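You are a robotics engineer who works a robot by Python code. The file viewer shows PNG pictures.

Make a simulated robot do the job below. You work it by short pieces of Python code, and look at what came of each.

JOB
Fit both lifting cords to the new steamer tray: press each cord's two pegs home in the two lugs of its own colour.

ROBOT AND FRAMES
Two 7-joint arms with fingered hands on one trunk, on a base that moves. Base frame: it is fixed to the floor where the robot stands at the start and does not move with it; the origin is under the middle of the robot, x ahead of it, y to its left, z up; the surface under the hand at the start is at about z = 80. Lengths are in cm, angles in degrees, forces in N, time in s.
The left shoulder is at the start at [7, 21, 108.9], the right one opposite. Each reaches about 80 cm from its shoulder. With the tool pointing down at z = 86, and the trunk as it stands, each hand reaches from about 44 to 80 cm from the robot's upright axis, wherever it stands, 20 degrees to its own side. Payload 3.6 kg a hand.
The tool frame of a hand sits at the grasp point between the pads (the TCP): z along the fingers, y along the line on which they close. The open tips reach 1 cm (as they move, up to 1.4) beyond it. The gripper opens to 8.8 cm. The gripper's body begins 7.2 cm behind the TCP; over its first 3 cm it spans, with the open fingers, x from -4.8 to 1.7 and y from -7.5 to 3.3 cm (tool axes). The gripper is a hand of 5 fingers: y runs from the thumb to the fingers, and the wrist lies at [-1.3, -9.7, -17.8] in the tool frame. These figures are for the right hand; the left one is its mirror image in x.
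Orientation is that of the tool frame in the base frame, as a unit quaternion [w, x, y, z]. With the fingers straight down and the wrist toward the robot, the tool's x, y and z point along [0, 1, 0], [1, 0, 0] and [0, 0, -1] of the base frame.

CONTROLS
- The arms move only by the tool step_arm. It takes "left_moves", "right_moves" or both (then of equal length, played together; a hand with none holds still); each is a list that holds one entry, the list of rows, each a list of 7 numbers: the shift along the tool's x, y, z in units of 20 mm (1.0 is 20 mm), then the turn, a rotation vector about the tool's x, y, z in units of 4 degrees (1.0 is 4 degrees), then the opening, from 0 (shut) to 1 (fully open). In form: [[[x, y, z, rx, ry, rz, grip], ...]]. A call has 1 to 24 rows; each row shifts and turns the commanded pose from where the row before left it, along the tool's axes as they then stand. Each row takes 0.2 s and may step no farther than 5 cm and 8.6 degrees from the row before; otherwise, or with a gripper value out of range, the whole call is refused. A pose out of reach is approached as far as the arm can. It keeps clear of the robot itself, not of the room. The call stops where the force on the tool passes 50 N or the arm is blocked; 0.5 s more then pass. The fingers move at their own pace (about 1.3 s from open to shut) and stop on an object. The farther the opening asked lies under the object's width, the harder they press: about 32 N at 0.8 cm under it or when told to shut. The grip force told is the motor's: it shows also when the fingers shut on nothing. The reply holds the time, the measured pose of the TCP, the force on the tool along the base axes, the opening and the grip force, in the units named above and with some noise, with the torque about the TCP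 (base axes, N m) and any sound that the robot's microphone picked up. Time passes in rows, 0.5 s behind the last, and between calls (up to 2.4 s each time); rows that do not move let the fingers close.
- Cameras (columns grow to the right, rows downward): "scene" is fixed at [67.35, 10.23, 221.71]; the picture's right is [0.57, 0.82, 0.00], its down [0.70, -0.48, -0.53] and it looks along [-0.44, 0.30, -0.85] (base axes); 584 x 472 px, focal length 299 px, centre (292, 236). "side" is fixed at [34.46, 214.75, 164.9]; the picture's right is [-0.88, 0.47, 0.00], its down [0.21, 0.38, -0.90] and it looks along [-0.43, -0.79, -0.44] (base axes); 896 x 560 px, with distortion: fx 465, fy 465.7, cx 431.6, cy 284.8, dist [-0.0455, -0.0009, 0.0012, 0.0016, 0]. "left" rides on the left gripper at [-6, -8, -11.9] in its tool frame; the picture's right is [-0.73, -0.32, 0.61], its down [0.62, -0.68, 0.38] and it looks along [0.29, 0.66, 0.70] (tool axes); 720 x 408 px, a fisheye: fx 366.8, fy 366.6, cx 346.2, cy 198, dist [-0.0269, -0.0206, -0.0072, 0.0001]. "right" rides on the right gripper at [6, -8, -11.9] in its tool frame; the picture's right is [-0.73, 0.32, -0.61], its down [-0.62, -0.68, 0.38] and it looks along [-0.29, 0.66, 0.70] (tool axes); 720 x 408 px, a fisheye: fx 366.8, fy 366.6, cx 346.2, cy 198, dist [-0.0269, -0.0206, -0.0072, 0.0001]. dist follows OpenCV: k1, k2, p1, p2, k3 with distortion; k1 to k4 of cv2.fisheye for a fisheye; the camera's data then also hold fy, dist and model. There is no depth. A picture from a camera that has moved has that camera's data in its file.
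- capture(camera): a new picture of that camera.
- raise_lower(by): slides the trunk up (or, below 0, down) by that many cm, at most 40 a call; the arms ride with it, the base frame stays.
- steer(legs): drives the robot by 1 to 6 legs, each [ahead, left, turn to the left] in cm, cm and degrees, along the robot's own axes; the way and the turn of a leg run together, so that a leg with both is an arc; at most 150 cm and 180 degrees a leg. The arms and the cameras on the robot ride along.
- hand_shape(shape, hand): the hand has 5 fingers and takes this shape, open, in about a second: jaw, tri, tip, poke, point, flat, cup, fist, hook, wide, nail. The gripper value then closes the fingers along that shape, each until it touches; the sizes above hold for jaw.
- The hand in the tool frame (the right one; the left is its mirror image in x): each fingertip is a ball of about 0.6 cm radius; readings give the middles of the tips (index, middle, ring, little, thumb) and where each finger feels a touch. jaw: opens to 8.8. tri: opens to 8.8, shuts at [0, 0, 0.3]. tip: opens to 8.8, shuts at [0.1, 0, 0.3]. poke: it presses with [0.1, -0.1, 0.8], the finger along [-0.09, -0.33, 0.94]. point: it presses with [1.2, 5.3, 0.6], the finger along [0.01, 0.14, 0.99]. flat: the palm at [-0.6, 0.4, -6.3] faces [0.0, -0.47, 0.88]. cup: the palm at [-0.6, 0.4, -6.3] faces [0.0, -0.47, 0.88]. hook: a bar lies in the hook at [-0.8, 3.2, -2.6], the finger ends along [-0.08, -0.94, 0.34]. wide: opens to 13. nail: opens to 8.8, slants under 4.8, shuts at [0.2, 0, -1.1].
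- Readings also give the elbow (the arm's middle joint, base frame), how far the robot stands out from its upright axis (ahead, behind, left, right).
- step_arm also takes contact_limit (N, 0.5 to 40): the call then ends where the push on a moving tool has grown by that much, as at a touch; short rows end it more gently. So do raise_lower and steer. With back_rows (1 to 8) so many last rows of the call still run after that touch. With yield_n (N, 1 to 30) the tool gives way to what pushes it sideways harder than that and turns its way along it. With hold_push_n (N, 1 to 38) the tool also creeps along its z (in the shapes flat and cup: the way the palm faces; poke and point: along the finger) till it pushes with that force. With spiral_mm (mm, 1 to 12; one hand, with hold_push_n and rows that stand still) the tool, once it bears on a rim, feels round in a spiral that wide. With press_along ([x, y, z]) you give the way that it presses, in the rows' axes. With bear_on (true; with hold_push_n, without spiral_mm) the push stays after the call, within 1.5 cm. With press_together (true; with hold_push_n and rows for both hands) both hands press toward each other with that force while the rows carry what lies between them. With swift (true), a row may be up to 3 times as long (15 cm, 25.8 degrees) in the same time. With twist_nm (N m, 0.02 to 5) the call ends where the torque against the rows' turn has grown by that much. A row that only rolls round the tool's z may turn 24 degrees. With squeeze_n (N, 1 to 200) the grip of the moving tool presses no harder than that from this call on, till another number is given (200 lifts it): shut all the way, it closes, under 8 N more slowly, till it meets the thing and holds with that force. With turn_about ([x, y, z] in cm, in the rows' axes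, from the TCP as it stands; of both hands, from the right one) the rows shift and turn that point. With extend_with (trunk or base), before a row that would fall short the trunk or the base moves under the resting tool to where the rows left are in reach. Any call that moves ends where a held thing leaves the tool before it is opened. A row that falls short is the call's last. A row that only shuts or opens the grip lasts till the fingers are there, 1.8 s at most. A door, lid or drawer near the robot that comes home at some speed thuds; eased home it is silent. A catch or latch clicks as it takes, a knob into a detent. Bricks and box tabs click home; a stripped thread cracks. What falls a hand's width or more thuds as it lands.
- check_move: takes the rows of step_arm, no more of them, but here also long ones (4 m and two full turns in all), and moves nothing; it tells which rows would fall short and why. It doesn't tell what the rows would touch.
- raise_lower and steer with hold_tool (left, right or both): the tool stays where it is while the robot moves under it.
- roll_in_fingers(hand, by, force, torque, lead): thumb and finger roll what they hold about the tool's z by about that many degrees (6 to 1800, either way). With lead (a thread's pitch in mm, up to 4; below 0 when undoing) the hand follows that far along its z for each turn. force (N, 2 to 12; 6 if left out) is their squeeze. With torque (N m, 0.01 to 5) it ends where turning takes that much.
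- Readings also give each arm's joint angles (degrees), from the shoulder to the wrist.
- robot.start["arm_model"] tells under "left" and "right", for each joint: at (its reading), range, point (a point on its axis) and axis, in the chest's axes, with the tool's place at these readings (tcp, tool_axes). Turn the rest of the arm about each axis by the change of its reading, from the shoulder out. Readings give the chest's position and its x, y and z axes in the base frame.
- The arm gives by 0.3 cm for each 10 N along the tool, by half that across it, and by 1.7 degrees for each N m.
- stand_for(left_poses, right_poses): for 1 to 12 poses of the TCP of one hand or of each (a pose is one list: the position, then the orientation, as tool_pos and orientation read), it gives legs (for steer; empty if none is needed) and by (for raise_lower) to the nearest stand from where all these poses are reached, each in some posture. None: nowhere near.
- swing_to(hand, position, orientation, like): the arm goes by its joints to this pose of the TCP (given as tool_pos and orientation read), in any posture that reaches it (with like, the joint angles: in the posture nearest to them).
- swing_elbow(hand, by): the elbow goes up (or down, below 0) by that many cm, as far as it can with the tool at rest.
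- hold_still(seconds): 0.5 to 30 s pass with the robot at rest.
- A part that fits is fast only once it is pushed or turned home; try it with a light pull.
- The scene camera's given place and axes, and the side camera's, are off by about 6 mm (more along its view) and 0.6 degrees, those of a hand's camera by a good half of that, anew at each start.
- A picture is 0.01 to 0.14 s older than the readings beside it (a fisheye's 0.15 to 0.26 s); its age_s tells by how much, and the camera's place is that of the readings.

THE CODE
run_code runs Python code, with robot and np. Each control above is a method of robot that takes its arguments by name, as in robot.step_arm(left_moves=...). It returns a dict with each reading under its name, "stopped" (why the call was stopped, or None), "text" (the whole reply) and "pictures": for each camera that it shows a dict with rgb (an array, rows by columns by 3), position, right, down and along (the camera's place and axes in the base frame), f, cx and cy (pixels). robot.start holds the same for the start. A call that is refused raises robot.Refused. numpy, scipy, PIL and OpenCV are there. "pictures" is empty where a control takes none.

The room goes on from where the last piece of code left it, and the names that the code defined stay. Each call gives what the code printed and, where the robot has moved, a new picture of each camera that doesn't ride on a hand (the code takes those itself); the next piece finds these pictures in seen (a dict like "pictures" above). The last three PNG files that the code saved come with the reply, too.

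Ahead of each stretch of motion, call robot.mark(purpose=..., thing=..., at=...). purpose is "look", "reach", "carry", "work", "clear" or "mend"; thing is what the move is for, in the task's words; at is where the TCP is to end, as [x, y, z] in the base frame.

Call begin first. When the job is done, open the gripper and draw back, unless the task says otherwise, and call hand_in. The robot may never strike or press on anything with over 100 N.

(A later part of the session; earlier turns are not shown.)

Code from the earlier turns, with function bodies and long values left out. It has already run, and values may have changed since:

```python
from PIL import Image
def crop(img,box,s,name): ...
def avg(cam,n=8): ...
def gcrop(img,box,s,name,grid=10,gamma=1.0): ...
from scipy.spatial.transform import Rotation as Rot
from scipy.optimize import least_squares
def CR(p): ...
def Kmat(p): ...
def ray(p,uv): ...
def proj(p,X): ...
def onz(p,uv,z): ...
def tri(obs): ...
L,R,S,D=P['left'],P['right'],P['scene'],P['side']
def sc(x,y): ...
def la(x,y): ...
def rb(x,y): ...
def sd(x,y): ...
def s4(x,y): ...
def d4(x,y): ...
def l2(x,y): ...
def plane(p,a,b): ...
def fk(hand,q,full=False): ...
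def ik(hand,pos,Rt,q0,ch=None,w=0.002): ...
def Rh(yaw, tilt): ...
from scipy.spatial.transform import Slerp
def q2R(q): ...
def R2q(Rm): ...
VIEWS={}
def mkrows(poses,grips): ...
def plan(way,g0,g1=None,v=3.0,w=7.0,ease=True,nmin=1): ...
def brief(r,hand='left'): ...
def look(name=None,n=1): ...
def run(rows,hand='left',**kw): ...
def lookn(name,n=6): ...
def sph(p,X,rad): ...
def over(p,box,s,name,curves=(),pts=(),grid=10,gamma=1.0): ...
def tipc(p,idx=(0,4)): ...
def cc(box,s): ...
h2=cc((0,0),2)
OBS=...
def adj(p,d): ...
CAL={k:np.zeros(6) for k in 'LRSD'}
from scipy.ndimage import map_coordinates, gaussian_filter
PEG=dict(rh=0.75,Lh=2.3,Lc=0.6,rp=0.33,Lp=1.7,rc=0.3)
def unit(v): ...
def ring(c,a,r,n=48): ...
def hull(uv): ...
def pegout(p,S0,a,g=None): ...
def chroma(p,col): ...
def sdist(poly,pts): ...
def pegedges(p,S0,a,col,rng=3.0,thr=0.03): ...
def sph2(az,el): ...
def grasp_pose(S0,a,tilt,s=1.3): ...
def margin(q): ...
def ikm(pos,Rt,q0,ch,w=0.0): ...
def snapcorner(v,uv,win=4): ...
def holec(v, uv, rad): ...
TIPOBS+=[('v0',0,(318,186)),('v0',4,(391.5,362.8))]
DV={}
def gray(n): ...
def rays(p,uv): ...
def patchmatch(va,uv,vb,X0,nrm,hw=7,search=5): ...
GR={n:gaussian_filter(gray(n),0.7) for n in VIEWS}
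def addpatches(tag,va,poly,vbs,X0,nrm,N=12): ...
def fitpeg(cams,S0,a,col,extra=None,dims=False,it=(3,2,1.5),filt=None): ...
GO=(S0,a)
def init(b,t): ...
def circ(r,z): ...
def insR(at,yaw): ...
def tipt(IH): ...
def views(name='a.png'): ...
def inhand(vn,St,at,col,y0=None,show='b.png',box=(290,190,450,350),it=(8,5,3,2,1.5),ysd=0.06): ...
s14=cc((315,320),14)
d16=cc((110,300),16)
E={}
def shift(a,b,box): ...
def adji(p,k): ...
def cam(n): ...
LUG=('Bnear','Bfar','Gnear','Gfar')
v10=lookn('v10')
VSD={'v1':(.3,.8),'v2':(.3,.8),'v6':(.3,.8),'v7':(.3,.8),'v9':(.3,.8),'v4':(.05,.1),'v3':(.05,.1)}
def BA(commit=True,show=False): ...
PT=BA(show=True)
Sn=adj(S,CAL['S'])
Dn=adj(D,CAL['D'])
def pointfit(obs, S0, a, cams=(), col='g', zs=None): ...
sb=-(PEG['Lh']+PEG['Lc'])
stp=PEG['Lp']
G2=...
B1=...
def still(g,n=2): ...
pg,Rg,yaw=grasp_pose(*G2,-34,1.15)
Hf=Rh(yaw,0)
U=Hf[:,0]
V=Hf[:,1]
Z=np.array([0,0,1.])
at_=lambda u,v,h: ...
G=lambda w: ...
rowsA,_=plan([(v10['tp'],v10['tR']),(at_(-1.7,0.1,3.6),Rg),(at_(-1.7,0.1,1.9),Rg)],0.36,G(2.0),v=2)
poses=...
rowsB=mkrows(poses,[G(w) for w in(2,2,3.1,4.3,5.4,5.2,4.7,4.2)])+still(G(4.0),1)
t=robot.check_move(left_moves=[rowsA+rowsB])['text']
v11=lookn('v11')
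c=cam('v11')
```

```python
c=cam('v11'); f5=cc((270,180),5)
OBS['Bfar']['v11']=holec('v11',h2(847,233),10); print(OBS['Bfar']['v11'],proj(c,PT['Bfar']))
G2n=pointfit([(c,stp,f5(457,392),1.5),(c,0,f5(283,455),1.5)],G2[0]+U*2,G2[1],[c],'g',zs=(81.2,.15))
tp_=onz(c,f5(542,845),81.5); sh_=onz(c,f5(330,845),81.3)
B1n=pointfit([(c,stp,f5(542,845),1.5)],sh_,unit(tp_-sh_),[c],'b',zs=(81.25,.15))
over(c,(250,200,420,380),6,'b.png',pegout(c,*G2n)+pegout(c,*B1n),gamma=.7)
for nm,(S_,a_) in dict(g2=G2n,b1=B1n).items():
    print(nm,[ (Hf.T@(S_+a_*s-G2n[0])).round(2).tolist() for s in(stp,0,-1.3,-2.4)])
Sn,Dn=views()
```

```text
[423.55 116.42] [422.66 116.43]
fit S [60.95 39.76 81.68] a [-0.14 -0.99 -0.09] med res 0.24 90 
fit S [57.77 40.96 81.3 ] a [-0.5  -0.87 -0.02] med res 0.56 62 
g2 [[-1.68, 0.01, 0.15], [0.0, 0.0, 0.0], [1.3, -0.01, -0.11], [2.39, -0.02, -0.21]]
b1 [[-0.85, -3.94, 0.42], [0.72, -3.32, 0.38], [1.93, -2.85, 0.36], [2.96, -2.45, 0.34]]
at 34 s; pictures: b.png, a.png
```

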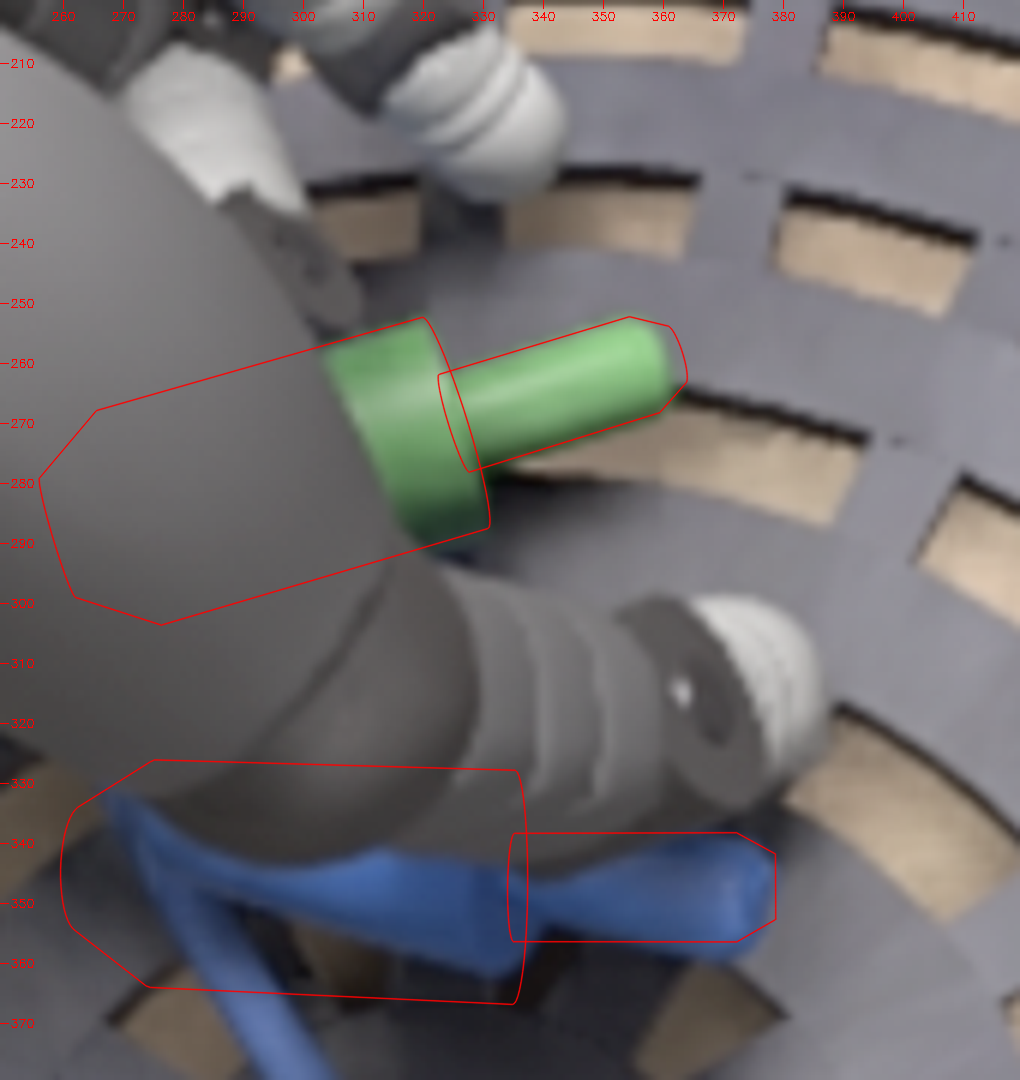

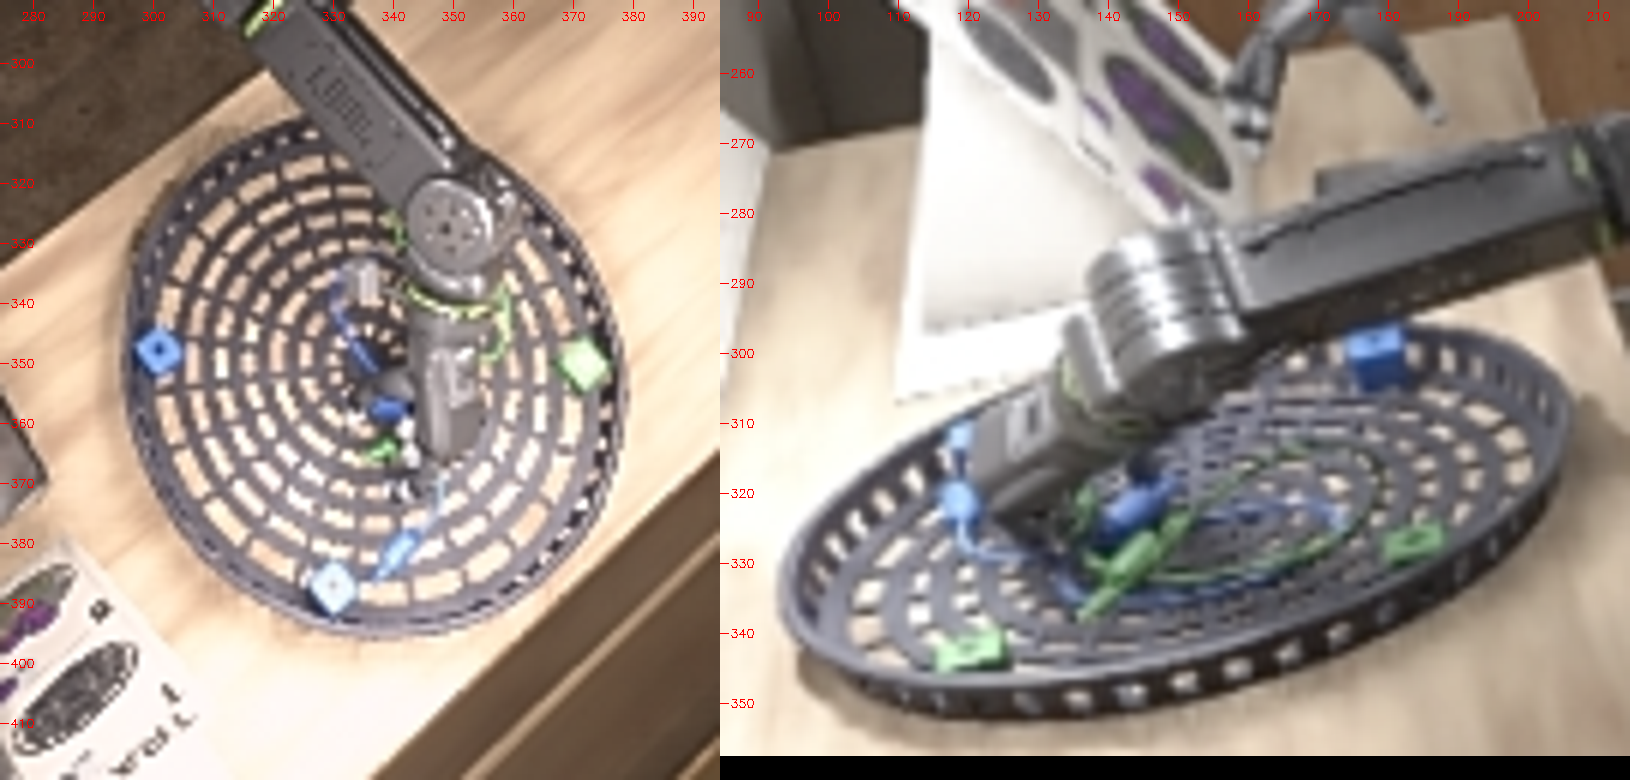

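```python
def pegout(p,S0,a,g=None):
    g=g or PEG
    head=np.vstack([ring(S0,a,g['rh']-0.04),ring(S0-a*0.04,a,g['rh']),ring(S0-a*g['Lh'],a,g['rh']),ring(S0-a*(g['Lh']+g['Lc']),a,g['rc'])])
    pin=np.vstack([ring(S0,a,g['rp']),ring(S0+a*(g['Lp']-0.1),a,g['rp']),ring(S0+a*g['Lp'],a,g['rp']-0.1)])
    return [hull(proj(p,head)),hull(proj(p,pin))]
S0,a,Es=fitpeg([cam('v0'),cam('v3'),cam('v4')],*GO,'g',dims=True); GO=(S0,a)
sb=-(PEG['Lh']+PEG['Lc']); stp=PEG['Lp']
Sn=adj(avg('scene',12),CAL['S']); Dn=adj(avg('side',12),CAL['D'])
G2n=pointfit([],*G2n,[c],'g',zs=(81.3,.3))
f6=cc((250,200),6)
B1n=pointfit([(c,stp,f6(745,898),2),(c,0,f6(520,860),2),(c,-2.4,f6(190,790),5)],onz(c,f6(520,860),81.4),unit(onz(c,f6(745,898),81.6)-onz(c,f6(190,790),81.3)),[c],'b',zs=(81.35,.2))
over(c,(250,200,420,380),6,'b.png',pegout(c,*G2n)+pegout(c,*B1n),gamma=.7)
for nm,(S_,a_) in dict(g2=G2n,b1=B1n).items():
    print(nm,[ (Hf.T@(S_+a_*s-G2n[0])).round(2).tolist() for s in(stp,0,-1.3,-2.4)])
i1=over(Sn,(325,345,355,375),24,'a.png',pegout(Sn,*G2n)+pegout(Sn,*B1n),gamma=.7); i2=over(Dn,(125,308,155,338),24,'a.png',pegout(Dn,*G2n)+pegout(Dn,*B1n),gamma=.6)
Image.fromarray(np.hstack([i1,i2])).save('a.png')
```

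```text
fit S [67.95 20.48 80.68] a [-0.04 -0.92 -0.39] med res 0.23 305 {'rh': 0.788, 'Lh': 2.455, 'Lc': 0.502, 'rp': 0.364, 'Lp': 1.608, 'rc': 0.456}
fit S [60.69 39.86 82.09] a [-0.04 -0.98 -0.2 ] med res 0.22 85 
fit S [57.67 40.93 82.02] a [-0.72 -0.65  0.24] med res 0.38 97 
g2 [[-1.57, 0.16, 0.33], [0.0, 0.0, 0.0], [1.27, -0.13, -0.27], [2.34, -0.24, -0.49]]
b1 [[-0.59, -4.14, -0.32], [0.61, -3.15, 0.07], [1.58, -2.34, 0.38], [2.4, -1.66, 0.65]]
at 34 s; pictures: b.png, a.png
```

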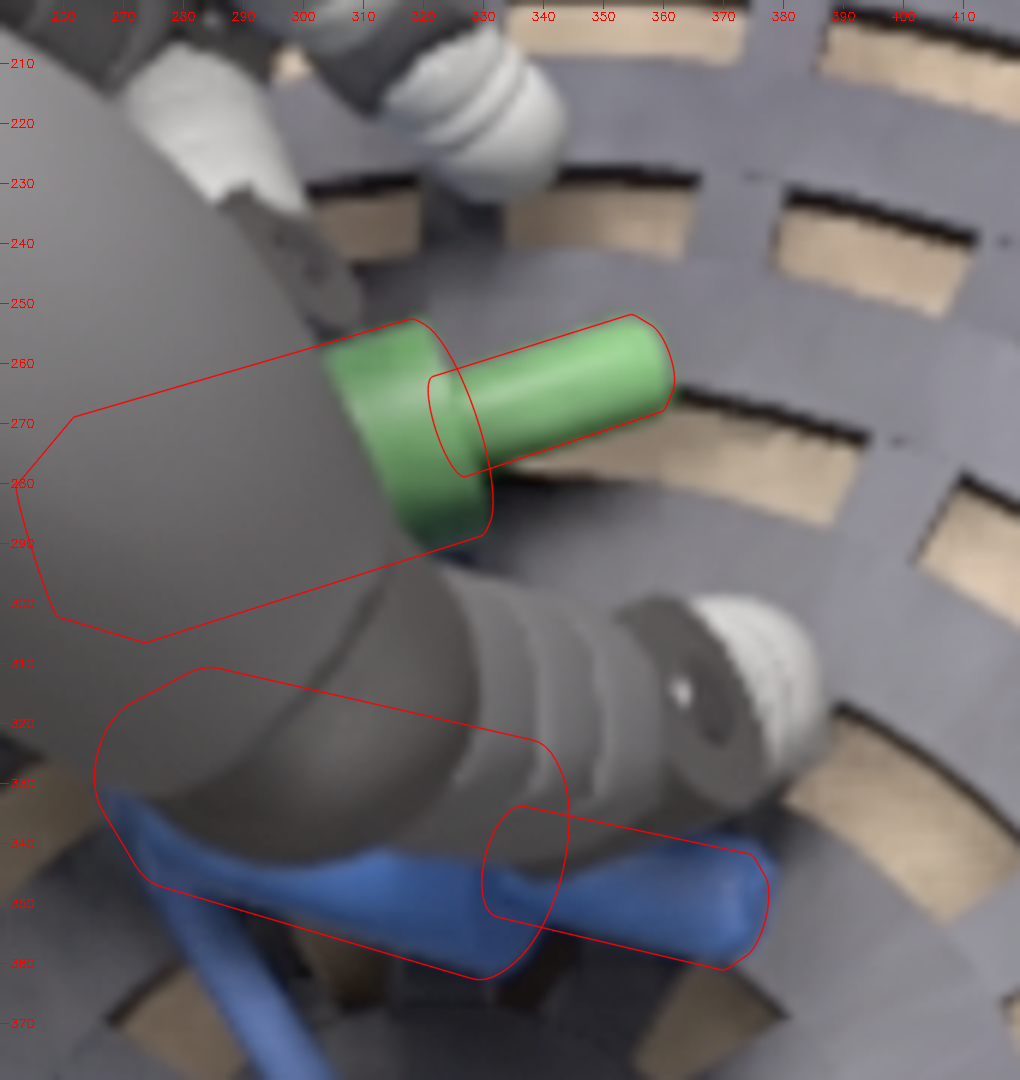

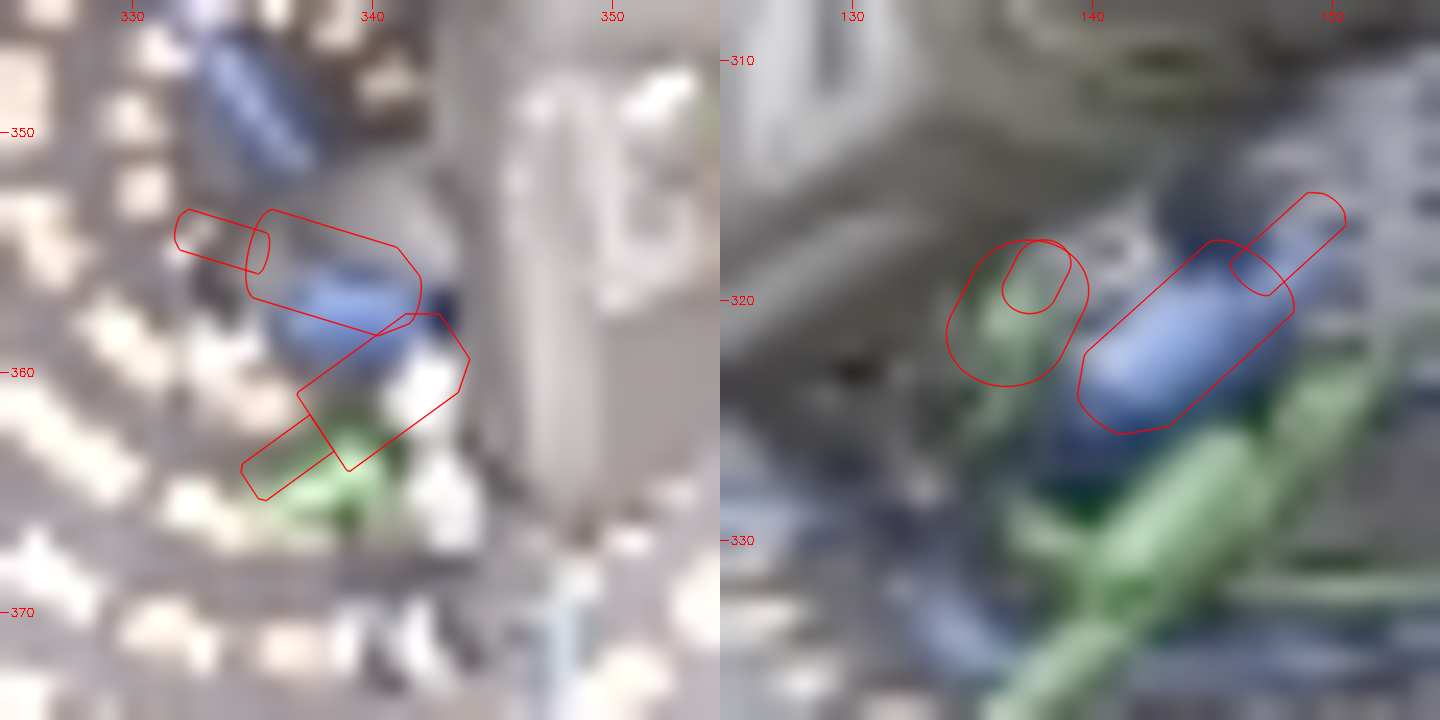

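```python
s24=cc((325,345),24)
def lying(obs,S0,a,cams,col,z=81.17,el=0.0,elsd=0.06,zsd=0.02):
    def extra(S,b):
        o=[(proj(p,S+b*s)-uv)/sg*0.5 for p,s,uv,sg in obs]
        o.append([((S-b*1.2)[2]-z)/zsd,(b[2]-el)/elsd]); return np.concatenate(o)
    return fitpeg(list(cams),S0,a,col,extra=extra,it=(7,4,2))[:2]
G2n=lying([(c,stp,f6(655,365),1)],onz(c,f6(440,425),81.17),G2[1],[c],'g')
B1n=lying([(c,stp,f6(745,898),2),(c,0,f6(520,860),2)],onz(c,f6(520,860),81.4),B1n[1],[c],'b',z=81.3,el=0.15,zsd=.04)
over(c,(250,200,420,380),6,'b.png',pegout(c,*G2n)+pegout(c,*B1n),gamma=.7)
pg,Rg,yaw=grasp_pose(*G2n,-30,1.0); Hf=Rh(yaw,0); print(pg,yaw)
for nm,(S_,a_) in dict(g2=G2n,b1=B1n).items():
    print(nm,[ (Hf.T@(S_+a_*s-G2n[0])).round(2).tolist() for s in(stp,0,-1.3,-2.4)])
print('tips',[(Hf.T@(c['tp']+c['tR']@t-G2n[0])).round(2).tolist() for t in c['tips']])
i1=over(Sn,(325,345,355,375),24,'a.png',pegout(Sn,*G2n)+pegout(Sn,*B1n),gamma=.7); i2=over(Dn,(125,308,155,338),24,'a.png',pegout(Dn,*G2n)+pegout(Dn,*B1n),gamma=.6)
Image.fromarray(np.hstack([i1,i2])).save('a.png')
```

```text
fit S [61.29 39.66 81.16] a [-0.21 -0.98 -0.01] med res 0.42 88 
fit S [57.82 40.89 81.51] a [-0.71 -0.68  0.17] med res 0.43 97 
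[61.57 40.76 81.41] -12.419409085404096
g2 [[-1.61, 0.0, 0.02], [0.0, 0.0, 0.0], [1.3, -0.0, -0.02], [2.4, -0.0, -0.03]]
b1 [[-0.86, -4.55, -0.62], [0.46, -3.66, -0.35], [1.52, -2.95, -0.13], [2.42, -2.34, 0.05]]
tips [[-0.91, 2.57, -0.08], [1.86, -0.53, -3.24], [3.37, -0.93, -2.95], [4.41, -1.12, -3.04], [-1.21, -2.78, -0.17]]
at 34 s; pictures: b.png, a.png
```

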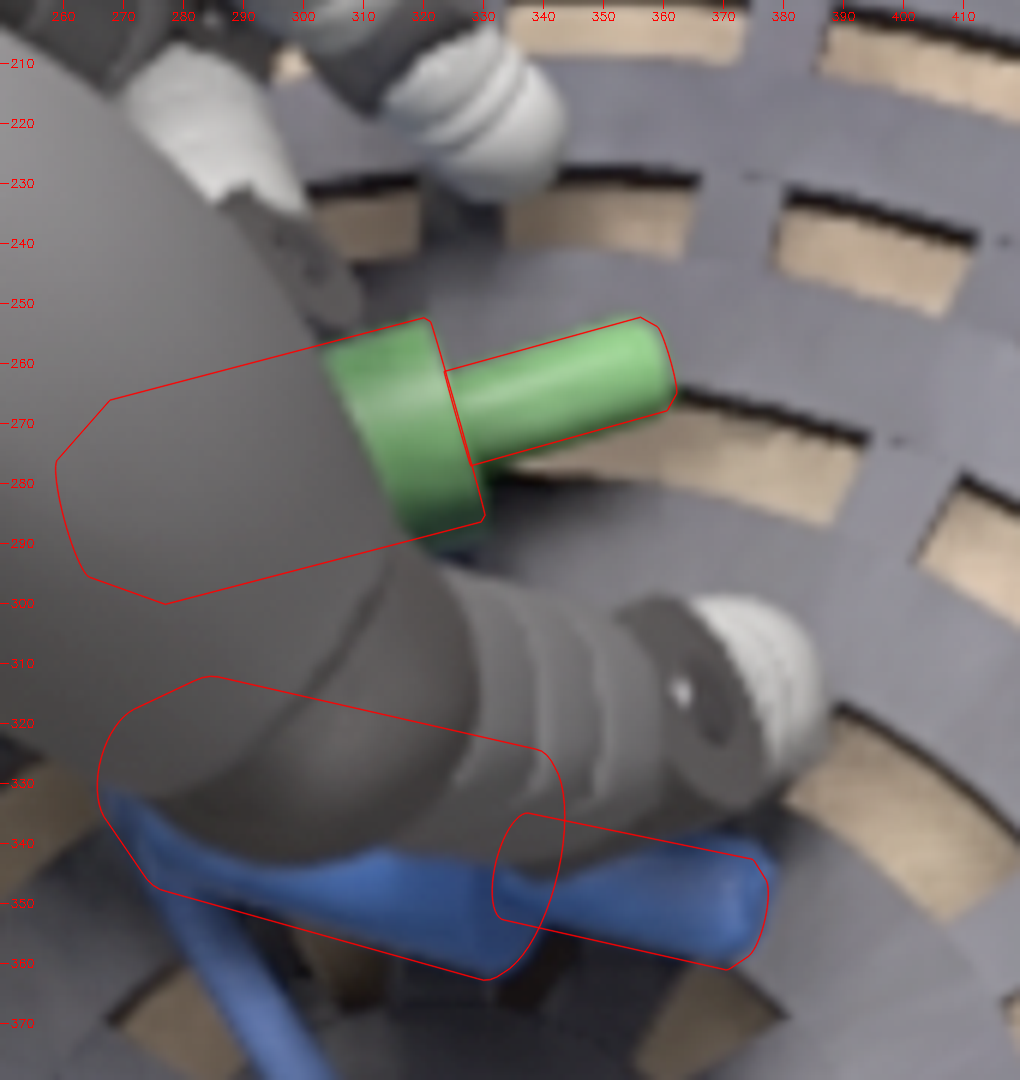

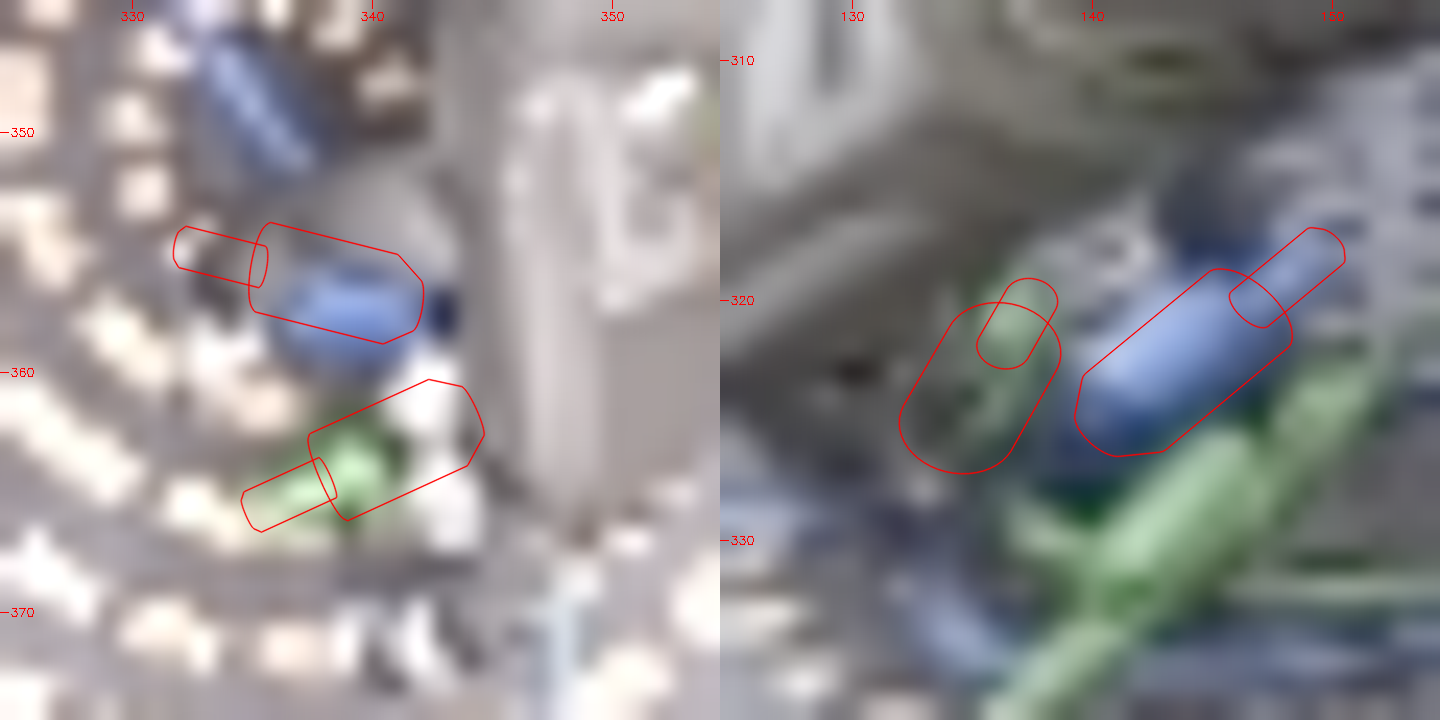

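```python
G2n=(G2n[0]+[-0.08,0.03,0.12],unit(G2n[1]+[0.03,0,0]))
pg,Rg,yaw=grasp_pose(*G2n,-31,1.0); Hf=Rh(yaw,0); U=Hf[:,0]; V=Hf[:,1]; print(pg,yaw)
p0,R0=v11['tp'],v11['tR']; sl=Slerp([0,1],Rot.from_matrix([R0,Rg]))
poses=[(p0,R0),(p0+[0,0,.6],sl(.4).as_matrix()),(p0+(pg-p0)*.35+[0,0,1.0],sl(.8).as_matrix()),(pg-U*0.5+V*.1+[0,0,.9],Rg),(pg-U*0.1+V*.1+[0,0,.5],Rg),(pg+V*.05,Rg)]
rows=mkrows(poses,[G(w) for w in(3.0,2.1,2.1,2.1,2.1)])+still(G(2.1),1)
t=robot.check_move(left_moves=[rows])['text']; print(t)
assert t.startswith('every')
r=run(rows,contact_limit=4)
v12=lookn('v12'); print(pg,v12['tp'])
c=cam('v12'); over(c,(270,180,470,370),5,'b.png',tipc(c)+pegout(c,*G2n),gamma=.7)
```

```text
[61.46 40.8  81.53] -10.730199679701176
every row is in reach
left fingertips at the last pose, as now bent (base frame): [[64.0, 40.1, 81.4], [61.6, 43.4, 84.6], [61.6, 45.0, 84.5], [61.7, 46.1, 84.5], [58.8, 41.1, 81.4]]
{'stopped': None, 'clock': 36.1, 'tool_pos': [61.37, 40.74, 81.58], 'orientation': [0.174, 0.741, 0.615, -0.204], 'ft_force': [-0.4, -0.3, 0.2], 'ft_torque': [-0.01, 0.01, 0.03], 'gripper_width': 2.08, 'finger_force': 0.0, 'fingertips': [[0.0, 1.69, 0.28], [0.71, -0.42, -3.98], [2.07, -0.57, -4.65], [3.1, -0.7, -5.18], [-0.1, -1.64, 0.21]], 'touch': [None, None, None, None, [0.4, -2.51, -0.47]], 'joint angles': [-60.9, 126.0, 47.0, 50.8, 157.1, -62.6, -22.4], 'elbow': [25.05, 44.49, 97.12], "left joints allow a turn about the tool's z of": [10.0, -80.0]}
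  >> left joints allow a turn about the tool's z of: [10.0, -80.0]
[61.46 40.8  81.53] [61.42 40.66 81.67]
at 36 s; pictures: scene, side, b.png
```

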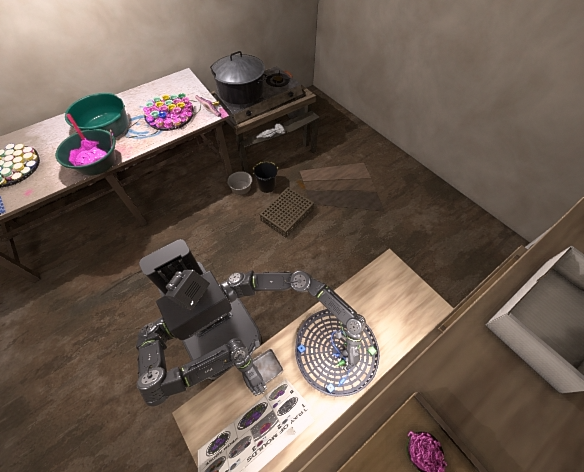

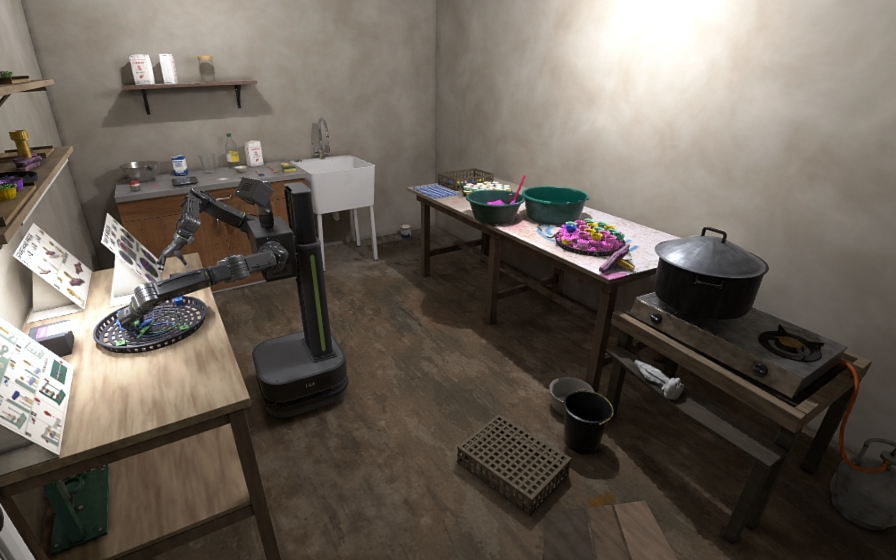

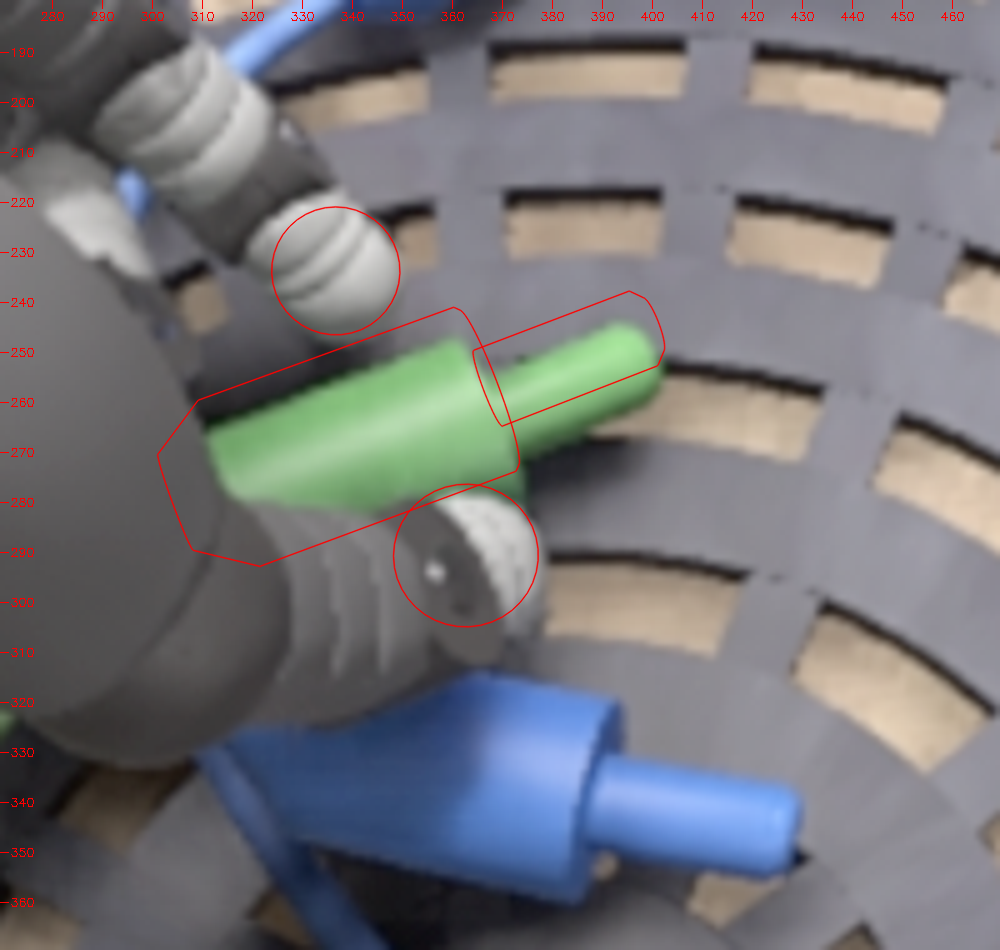

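```python
f5=cc((270,180),5)
G2m=lying([(c,stp,f5(650,350),1)],onz(c,f5(490,420),81.17),G2n[1],[c],'g')
G2f=pointfit([],*G2m,[c],'g')
B1m=pointfit([],onz(c,f5(597,800),81.4),B1n[1],[c],'b')
B1z=lying([],*B1m,[c],'b',z=81.3,el=0.15,zsd=.04)
over(c,(270,180,470,370),5,'b.png',pegout(c,*G2m)+pegout(c,*B1m),gamma=.7)
for S_,a_ in (G2m,G2f):
    d=c['tp']+c['tR']@np.array([-0.04,0.03,0.24])-S_; print('pinch rel',Hf.T@d)
# two-view depth from v11 and v12 if the peg did not move
G2t=fitpeg([cam('v11'),c],*G2m,'g',it=(8,5,3,2))[:2]
```

```text
fit S [61.05 39.82 81.13] a [-0.19 -0.98 -0.03] med res 0.26 93 
Traceback (most recent call last):
  File "code40", line 9, in pointfit
    return fitpeg(list(cams),S0,a,col,extra=extra,it=(7,4,2))[:2]
           ~~~~~~^^^^^^^^^^^^^^^^^^^^^^^^^^^^^^^^^^^^^^^^^^^^
  File "code23", line 22, in fitpeg
    s=least_squares(f,np.r_[S0,0,0,[PEG[k] for k in keys] if dims else []],x_scale=0.1)
  File "code23", line 19, in f
    if extra: o.append(np.atleast_1d(extra(S,b)))
                                     ~~~~~^^^^^
  File "code40", line 8, in extra
    return np.concatenate(o)
           ~~~~~~~~~~~~~~^^^
ValueError: need at least one array to concatenate
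at 36 s; pictures: none, as the robot has not moved
```

```python
G2f=fitpeg([c],*G2m,'g')[:2]
B1m=fitpeg([c],onz(c,f5(597,800),81.4),B1n[1],'b',it=(8,5,3,2))[:2]
over(c,(270,180,470,370),5,'b.png',pegout(c,*G2m)+pegout(c,*B1m),gamma=.7)
for S_,a_ in (G2m,G2f):
    d=c['tp']+c['tR']@np.array([-0.04,0.03,0.24])-S_; print('pinch rel',Hf.T@d)
G2t=fitpeg([cam('v11'),c],*G2m,'g',it=(8,5,3,2))[:2]
```

```text
fit S [60.22 40.23 82.53] a [-0.02 -0.97 -0.24] med res 0.25 94 
fit S [57.03 41.38 82.82] a [-0.75 -0.61  0.27] med res 0.26 140 
pinch rel [ 0.73  0.23 -0.35]
pinch rel [0.48 1.13 1.05]
fit S [61.4  39.6  80.53] a [-0.24 -0.97  0.03] med res 0.47 123
at 36 s; pictures: b.png
```

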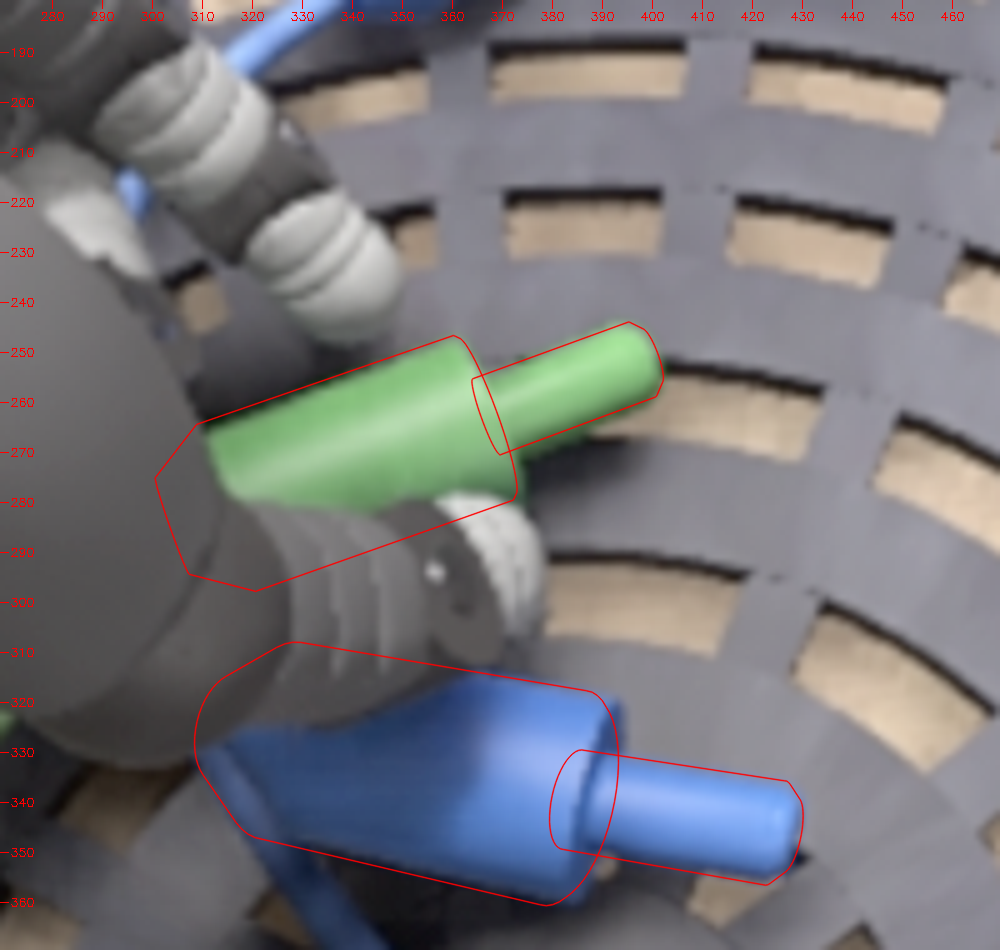

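```python
c11=cam('v11'); top=onz(c11,h2(842,279),82.8); d=ray(c11,h2(840,340)); t_=np.linalg.norm((top-c11['position'])[:2])/np.linalg.norm(d[:2]); zf=(c11['position']+d*t_)[2]; print('floor from lug edge',zf,top)
assert 80.15<zf<80.6
dz=-(0.35-(zf+0.8-81.13)); print(dz)
p0,R0=v12['tp'],v12['tR']
p1=p0+U*0.3-V*0.08+[0,0,dz]
rows=mkrows([(p0,R0),((p0+p1)/2,R0),(p1,R0)],[G(1.85),G(1.8)])+still(G(1.8),1)+still(0,3)
r=run(rows,squeeze_n=12)
v13=lookn('v13'); print(p1,v13['tp'])
c=cam('v13'); IH=inhand('v13',c['tR'].T@(G2m[0]-c['tp']),c['tR'].T@G2m[1],'g')
```

```text
floor from lug edge 80.57936422186812 [64.69 32.22 82.8 ]
-0.10063577813187974
{'stopped': None, 'clock': 38.3, 'tool_pos': [61.58, 41.11, 81.53], 'orientation': [0.174, 0.741, 0.615, -0.204], 'ft_force': [0.8, 0.3, 0.3], 'mean force': [0.09, -0.07, 0.34], 'ft_torque': [0.02, -0.03, 0.01], 'gripper_width': 0.97, 'finger_force': 11.9, 'fingertips': [[-0.07, 1.17, 0.44], [0.72, -0.33, -4.69], [2.1, -0.65, -5.26], [2.99, -0.58, -5.62], [0.03, -1.27, 0.31]], 'touch': [[0.06, 0.78, 0.38], None, None, None, [-0.01, -0.87, 0.26]], 'joint angles': [-61.7, 126.2, 47.3, 49.5, 157.5, -63.2, -23.1], 'elbow': [25.24, 44.34, 96.68], "left joints allow a turn about the tool's z of": [0.0, -80.0]}
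  >> left joints allow a turn about the tool's z of: [0.0, -80.0]
[61.39 40.97 81.57] [61.6  41.03 81.47]
fit S [61.28 39.59 81.31] a [-0.2  -0.98  0.04] med res 0.47 73 
in hand S [-1.18 -0.06  0.89] a [-0.88 -0.02  0.48] theta 61.6 pinch s -1.27 off [ 0.05 -0.02  0.09] a.ax 0.038 tip [-2.6  -0.1   1.65]
at 38 s; pictures: scene, side, b.png
```

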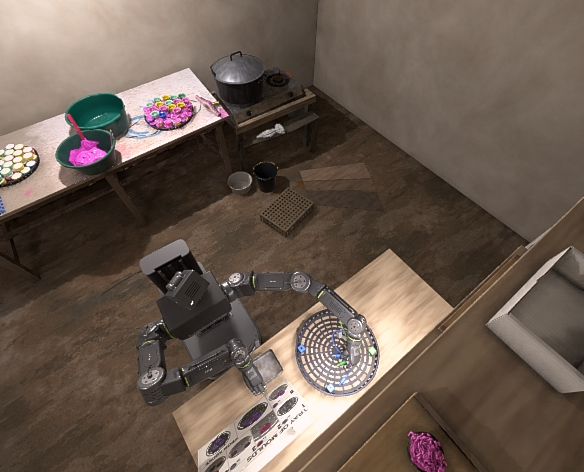

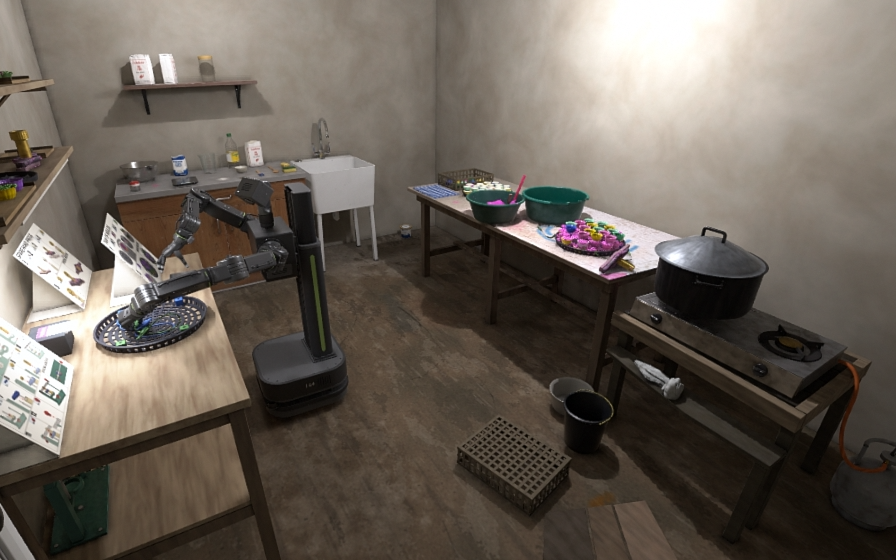

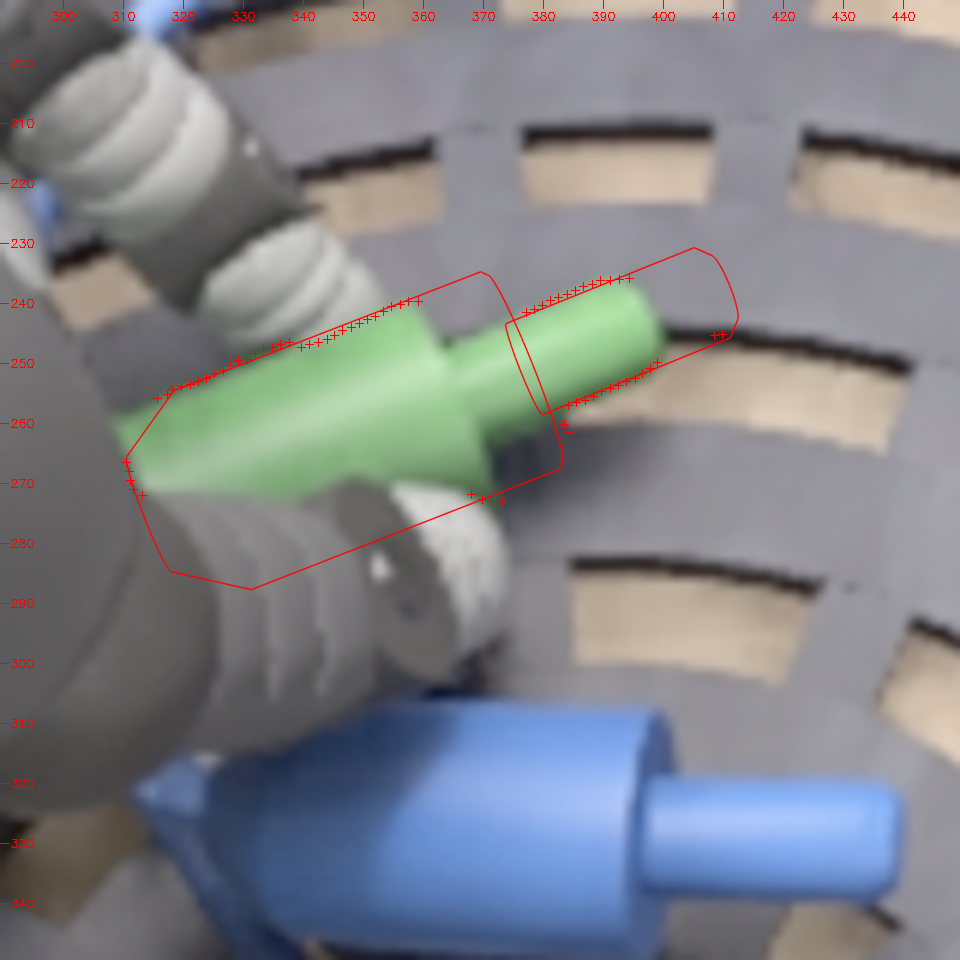

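```python
IH=inhand('v13',np.array([-1.18,-.06,.89])+np.array([.88,0,-.48])*0.55,np.array([-.88,-.02,.48]),'g',it=(5,3,2,1.5),show='a.png')
robot.mark(purpose="carry",thing="green cord's first peg to the near green lug",at=[45.6,54.5,86.0])
p0,R0=v13['tp'],v13['tR']
way=[(p0,R0),(p0+[0,-0.3,4],R0),(np.array([56.5,45,92.]),Rh(-14,0)),(np.array([49,52,94.]),Rh(-18,38))]
rows,poses=plan(way,0,0,v=2.2,w=6.5); rows+=still(0,2)
t=robot.check_move(left_moves=[rows])['text']; print(t)
assert t.startswith('every')
r=run(rows)
v14=lookn('v14'); print(v14['tp'])
IH=inhand('v14',*IH,'g')
Sn,Dn=views()
over(cam('v14'),(0,0,720,408),2,'c.png',grid=20)
```

```text
fit S [61.41 40.15 81.26] a [-0.18 -0.98  0.01] med res 0.44 100 
in hand S [-0.66 -0.03  0.64] a [-0.86  0.01  0.51] theta 59.6 pinch s -0.69 off [ 0.05 -0.02  0.08] a.ax 0.068 tip [-2.05 -0.02  1.46]
every row is in reach
left fingertips at the last pose, as now bent (base frame): [[50.0, 52.0, 93.8], [47.9, 50.0, 98.2], [47.9, 50.8, 99.5], [48.0, 51.2, 100.4], [47.7, 52.7, 93.8]]
{'stopped': None, 'clock': 42.1, 'tool_pos': [49.02, 52.23, 93.94], 'orientation': [-0.193, 0.766, 0.554, 0.262], 'ft_force': [-0.4, -0.5, -0.3], 'mean force': [-0.72, 0.39, -0.11], 'ft_torque': [-0.01, 0.01, 0.02], 'gripper_width': 0.97, 'finger_force': 11.6, 'fingertips': [[-0.16, 1.08, 0.42], [0.72, -0.21, -4.94], [2.12, -0.38, -5.5], [3.13, -0.43, -6.04], [-0.02, -1.18, 0.29]], 'touch': [[-0.11, 0.74, 0.43], None, None, None, [0.01, -0.89, 0.29]], 'joint angles': [6.3, 111.4, 11.6, 99.2, 84.8, -61.4, -14.0], 'elbow': [8.61, 49.27, 101.5], "left joints allow a turn about the tool's z of": [70.0, -90.0]}
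  >> left joints allow a turn about the tool's z of: [70.0, -90.0]
[49.04 52.23 94.08]
fit S [48.99 52.19 93.24] a [-0.11 -0.41 -0.91] med res 0.44 105 
in hand S [-0.56 -0.03  0.63] a [-0.89  0.03  0.45] theta 63.0 pinch s -0.55 off [-0.01  0.   -0.03] a.ax 0.112 tip [-1.99  0.02  1.36]
at 43 s; pictures: scene, side, b.png, a.png, c.png
```

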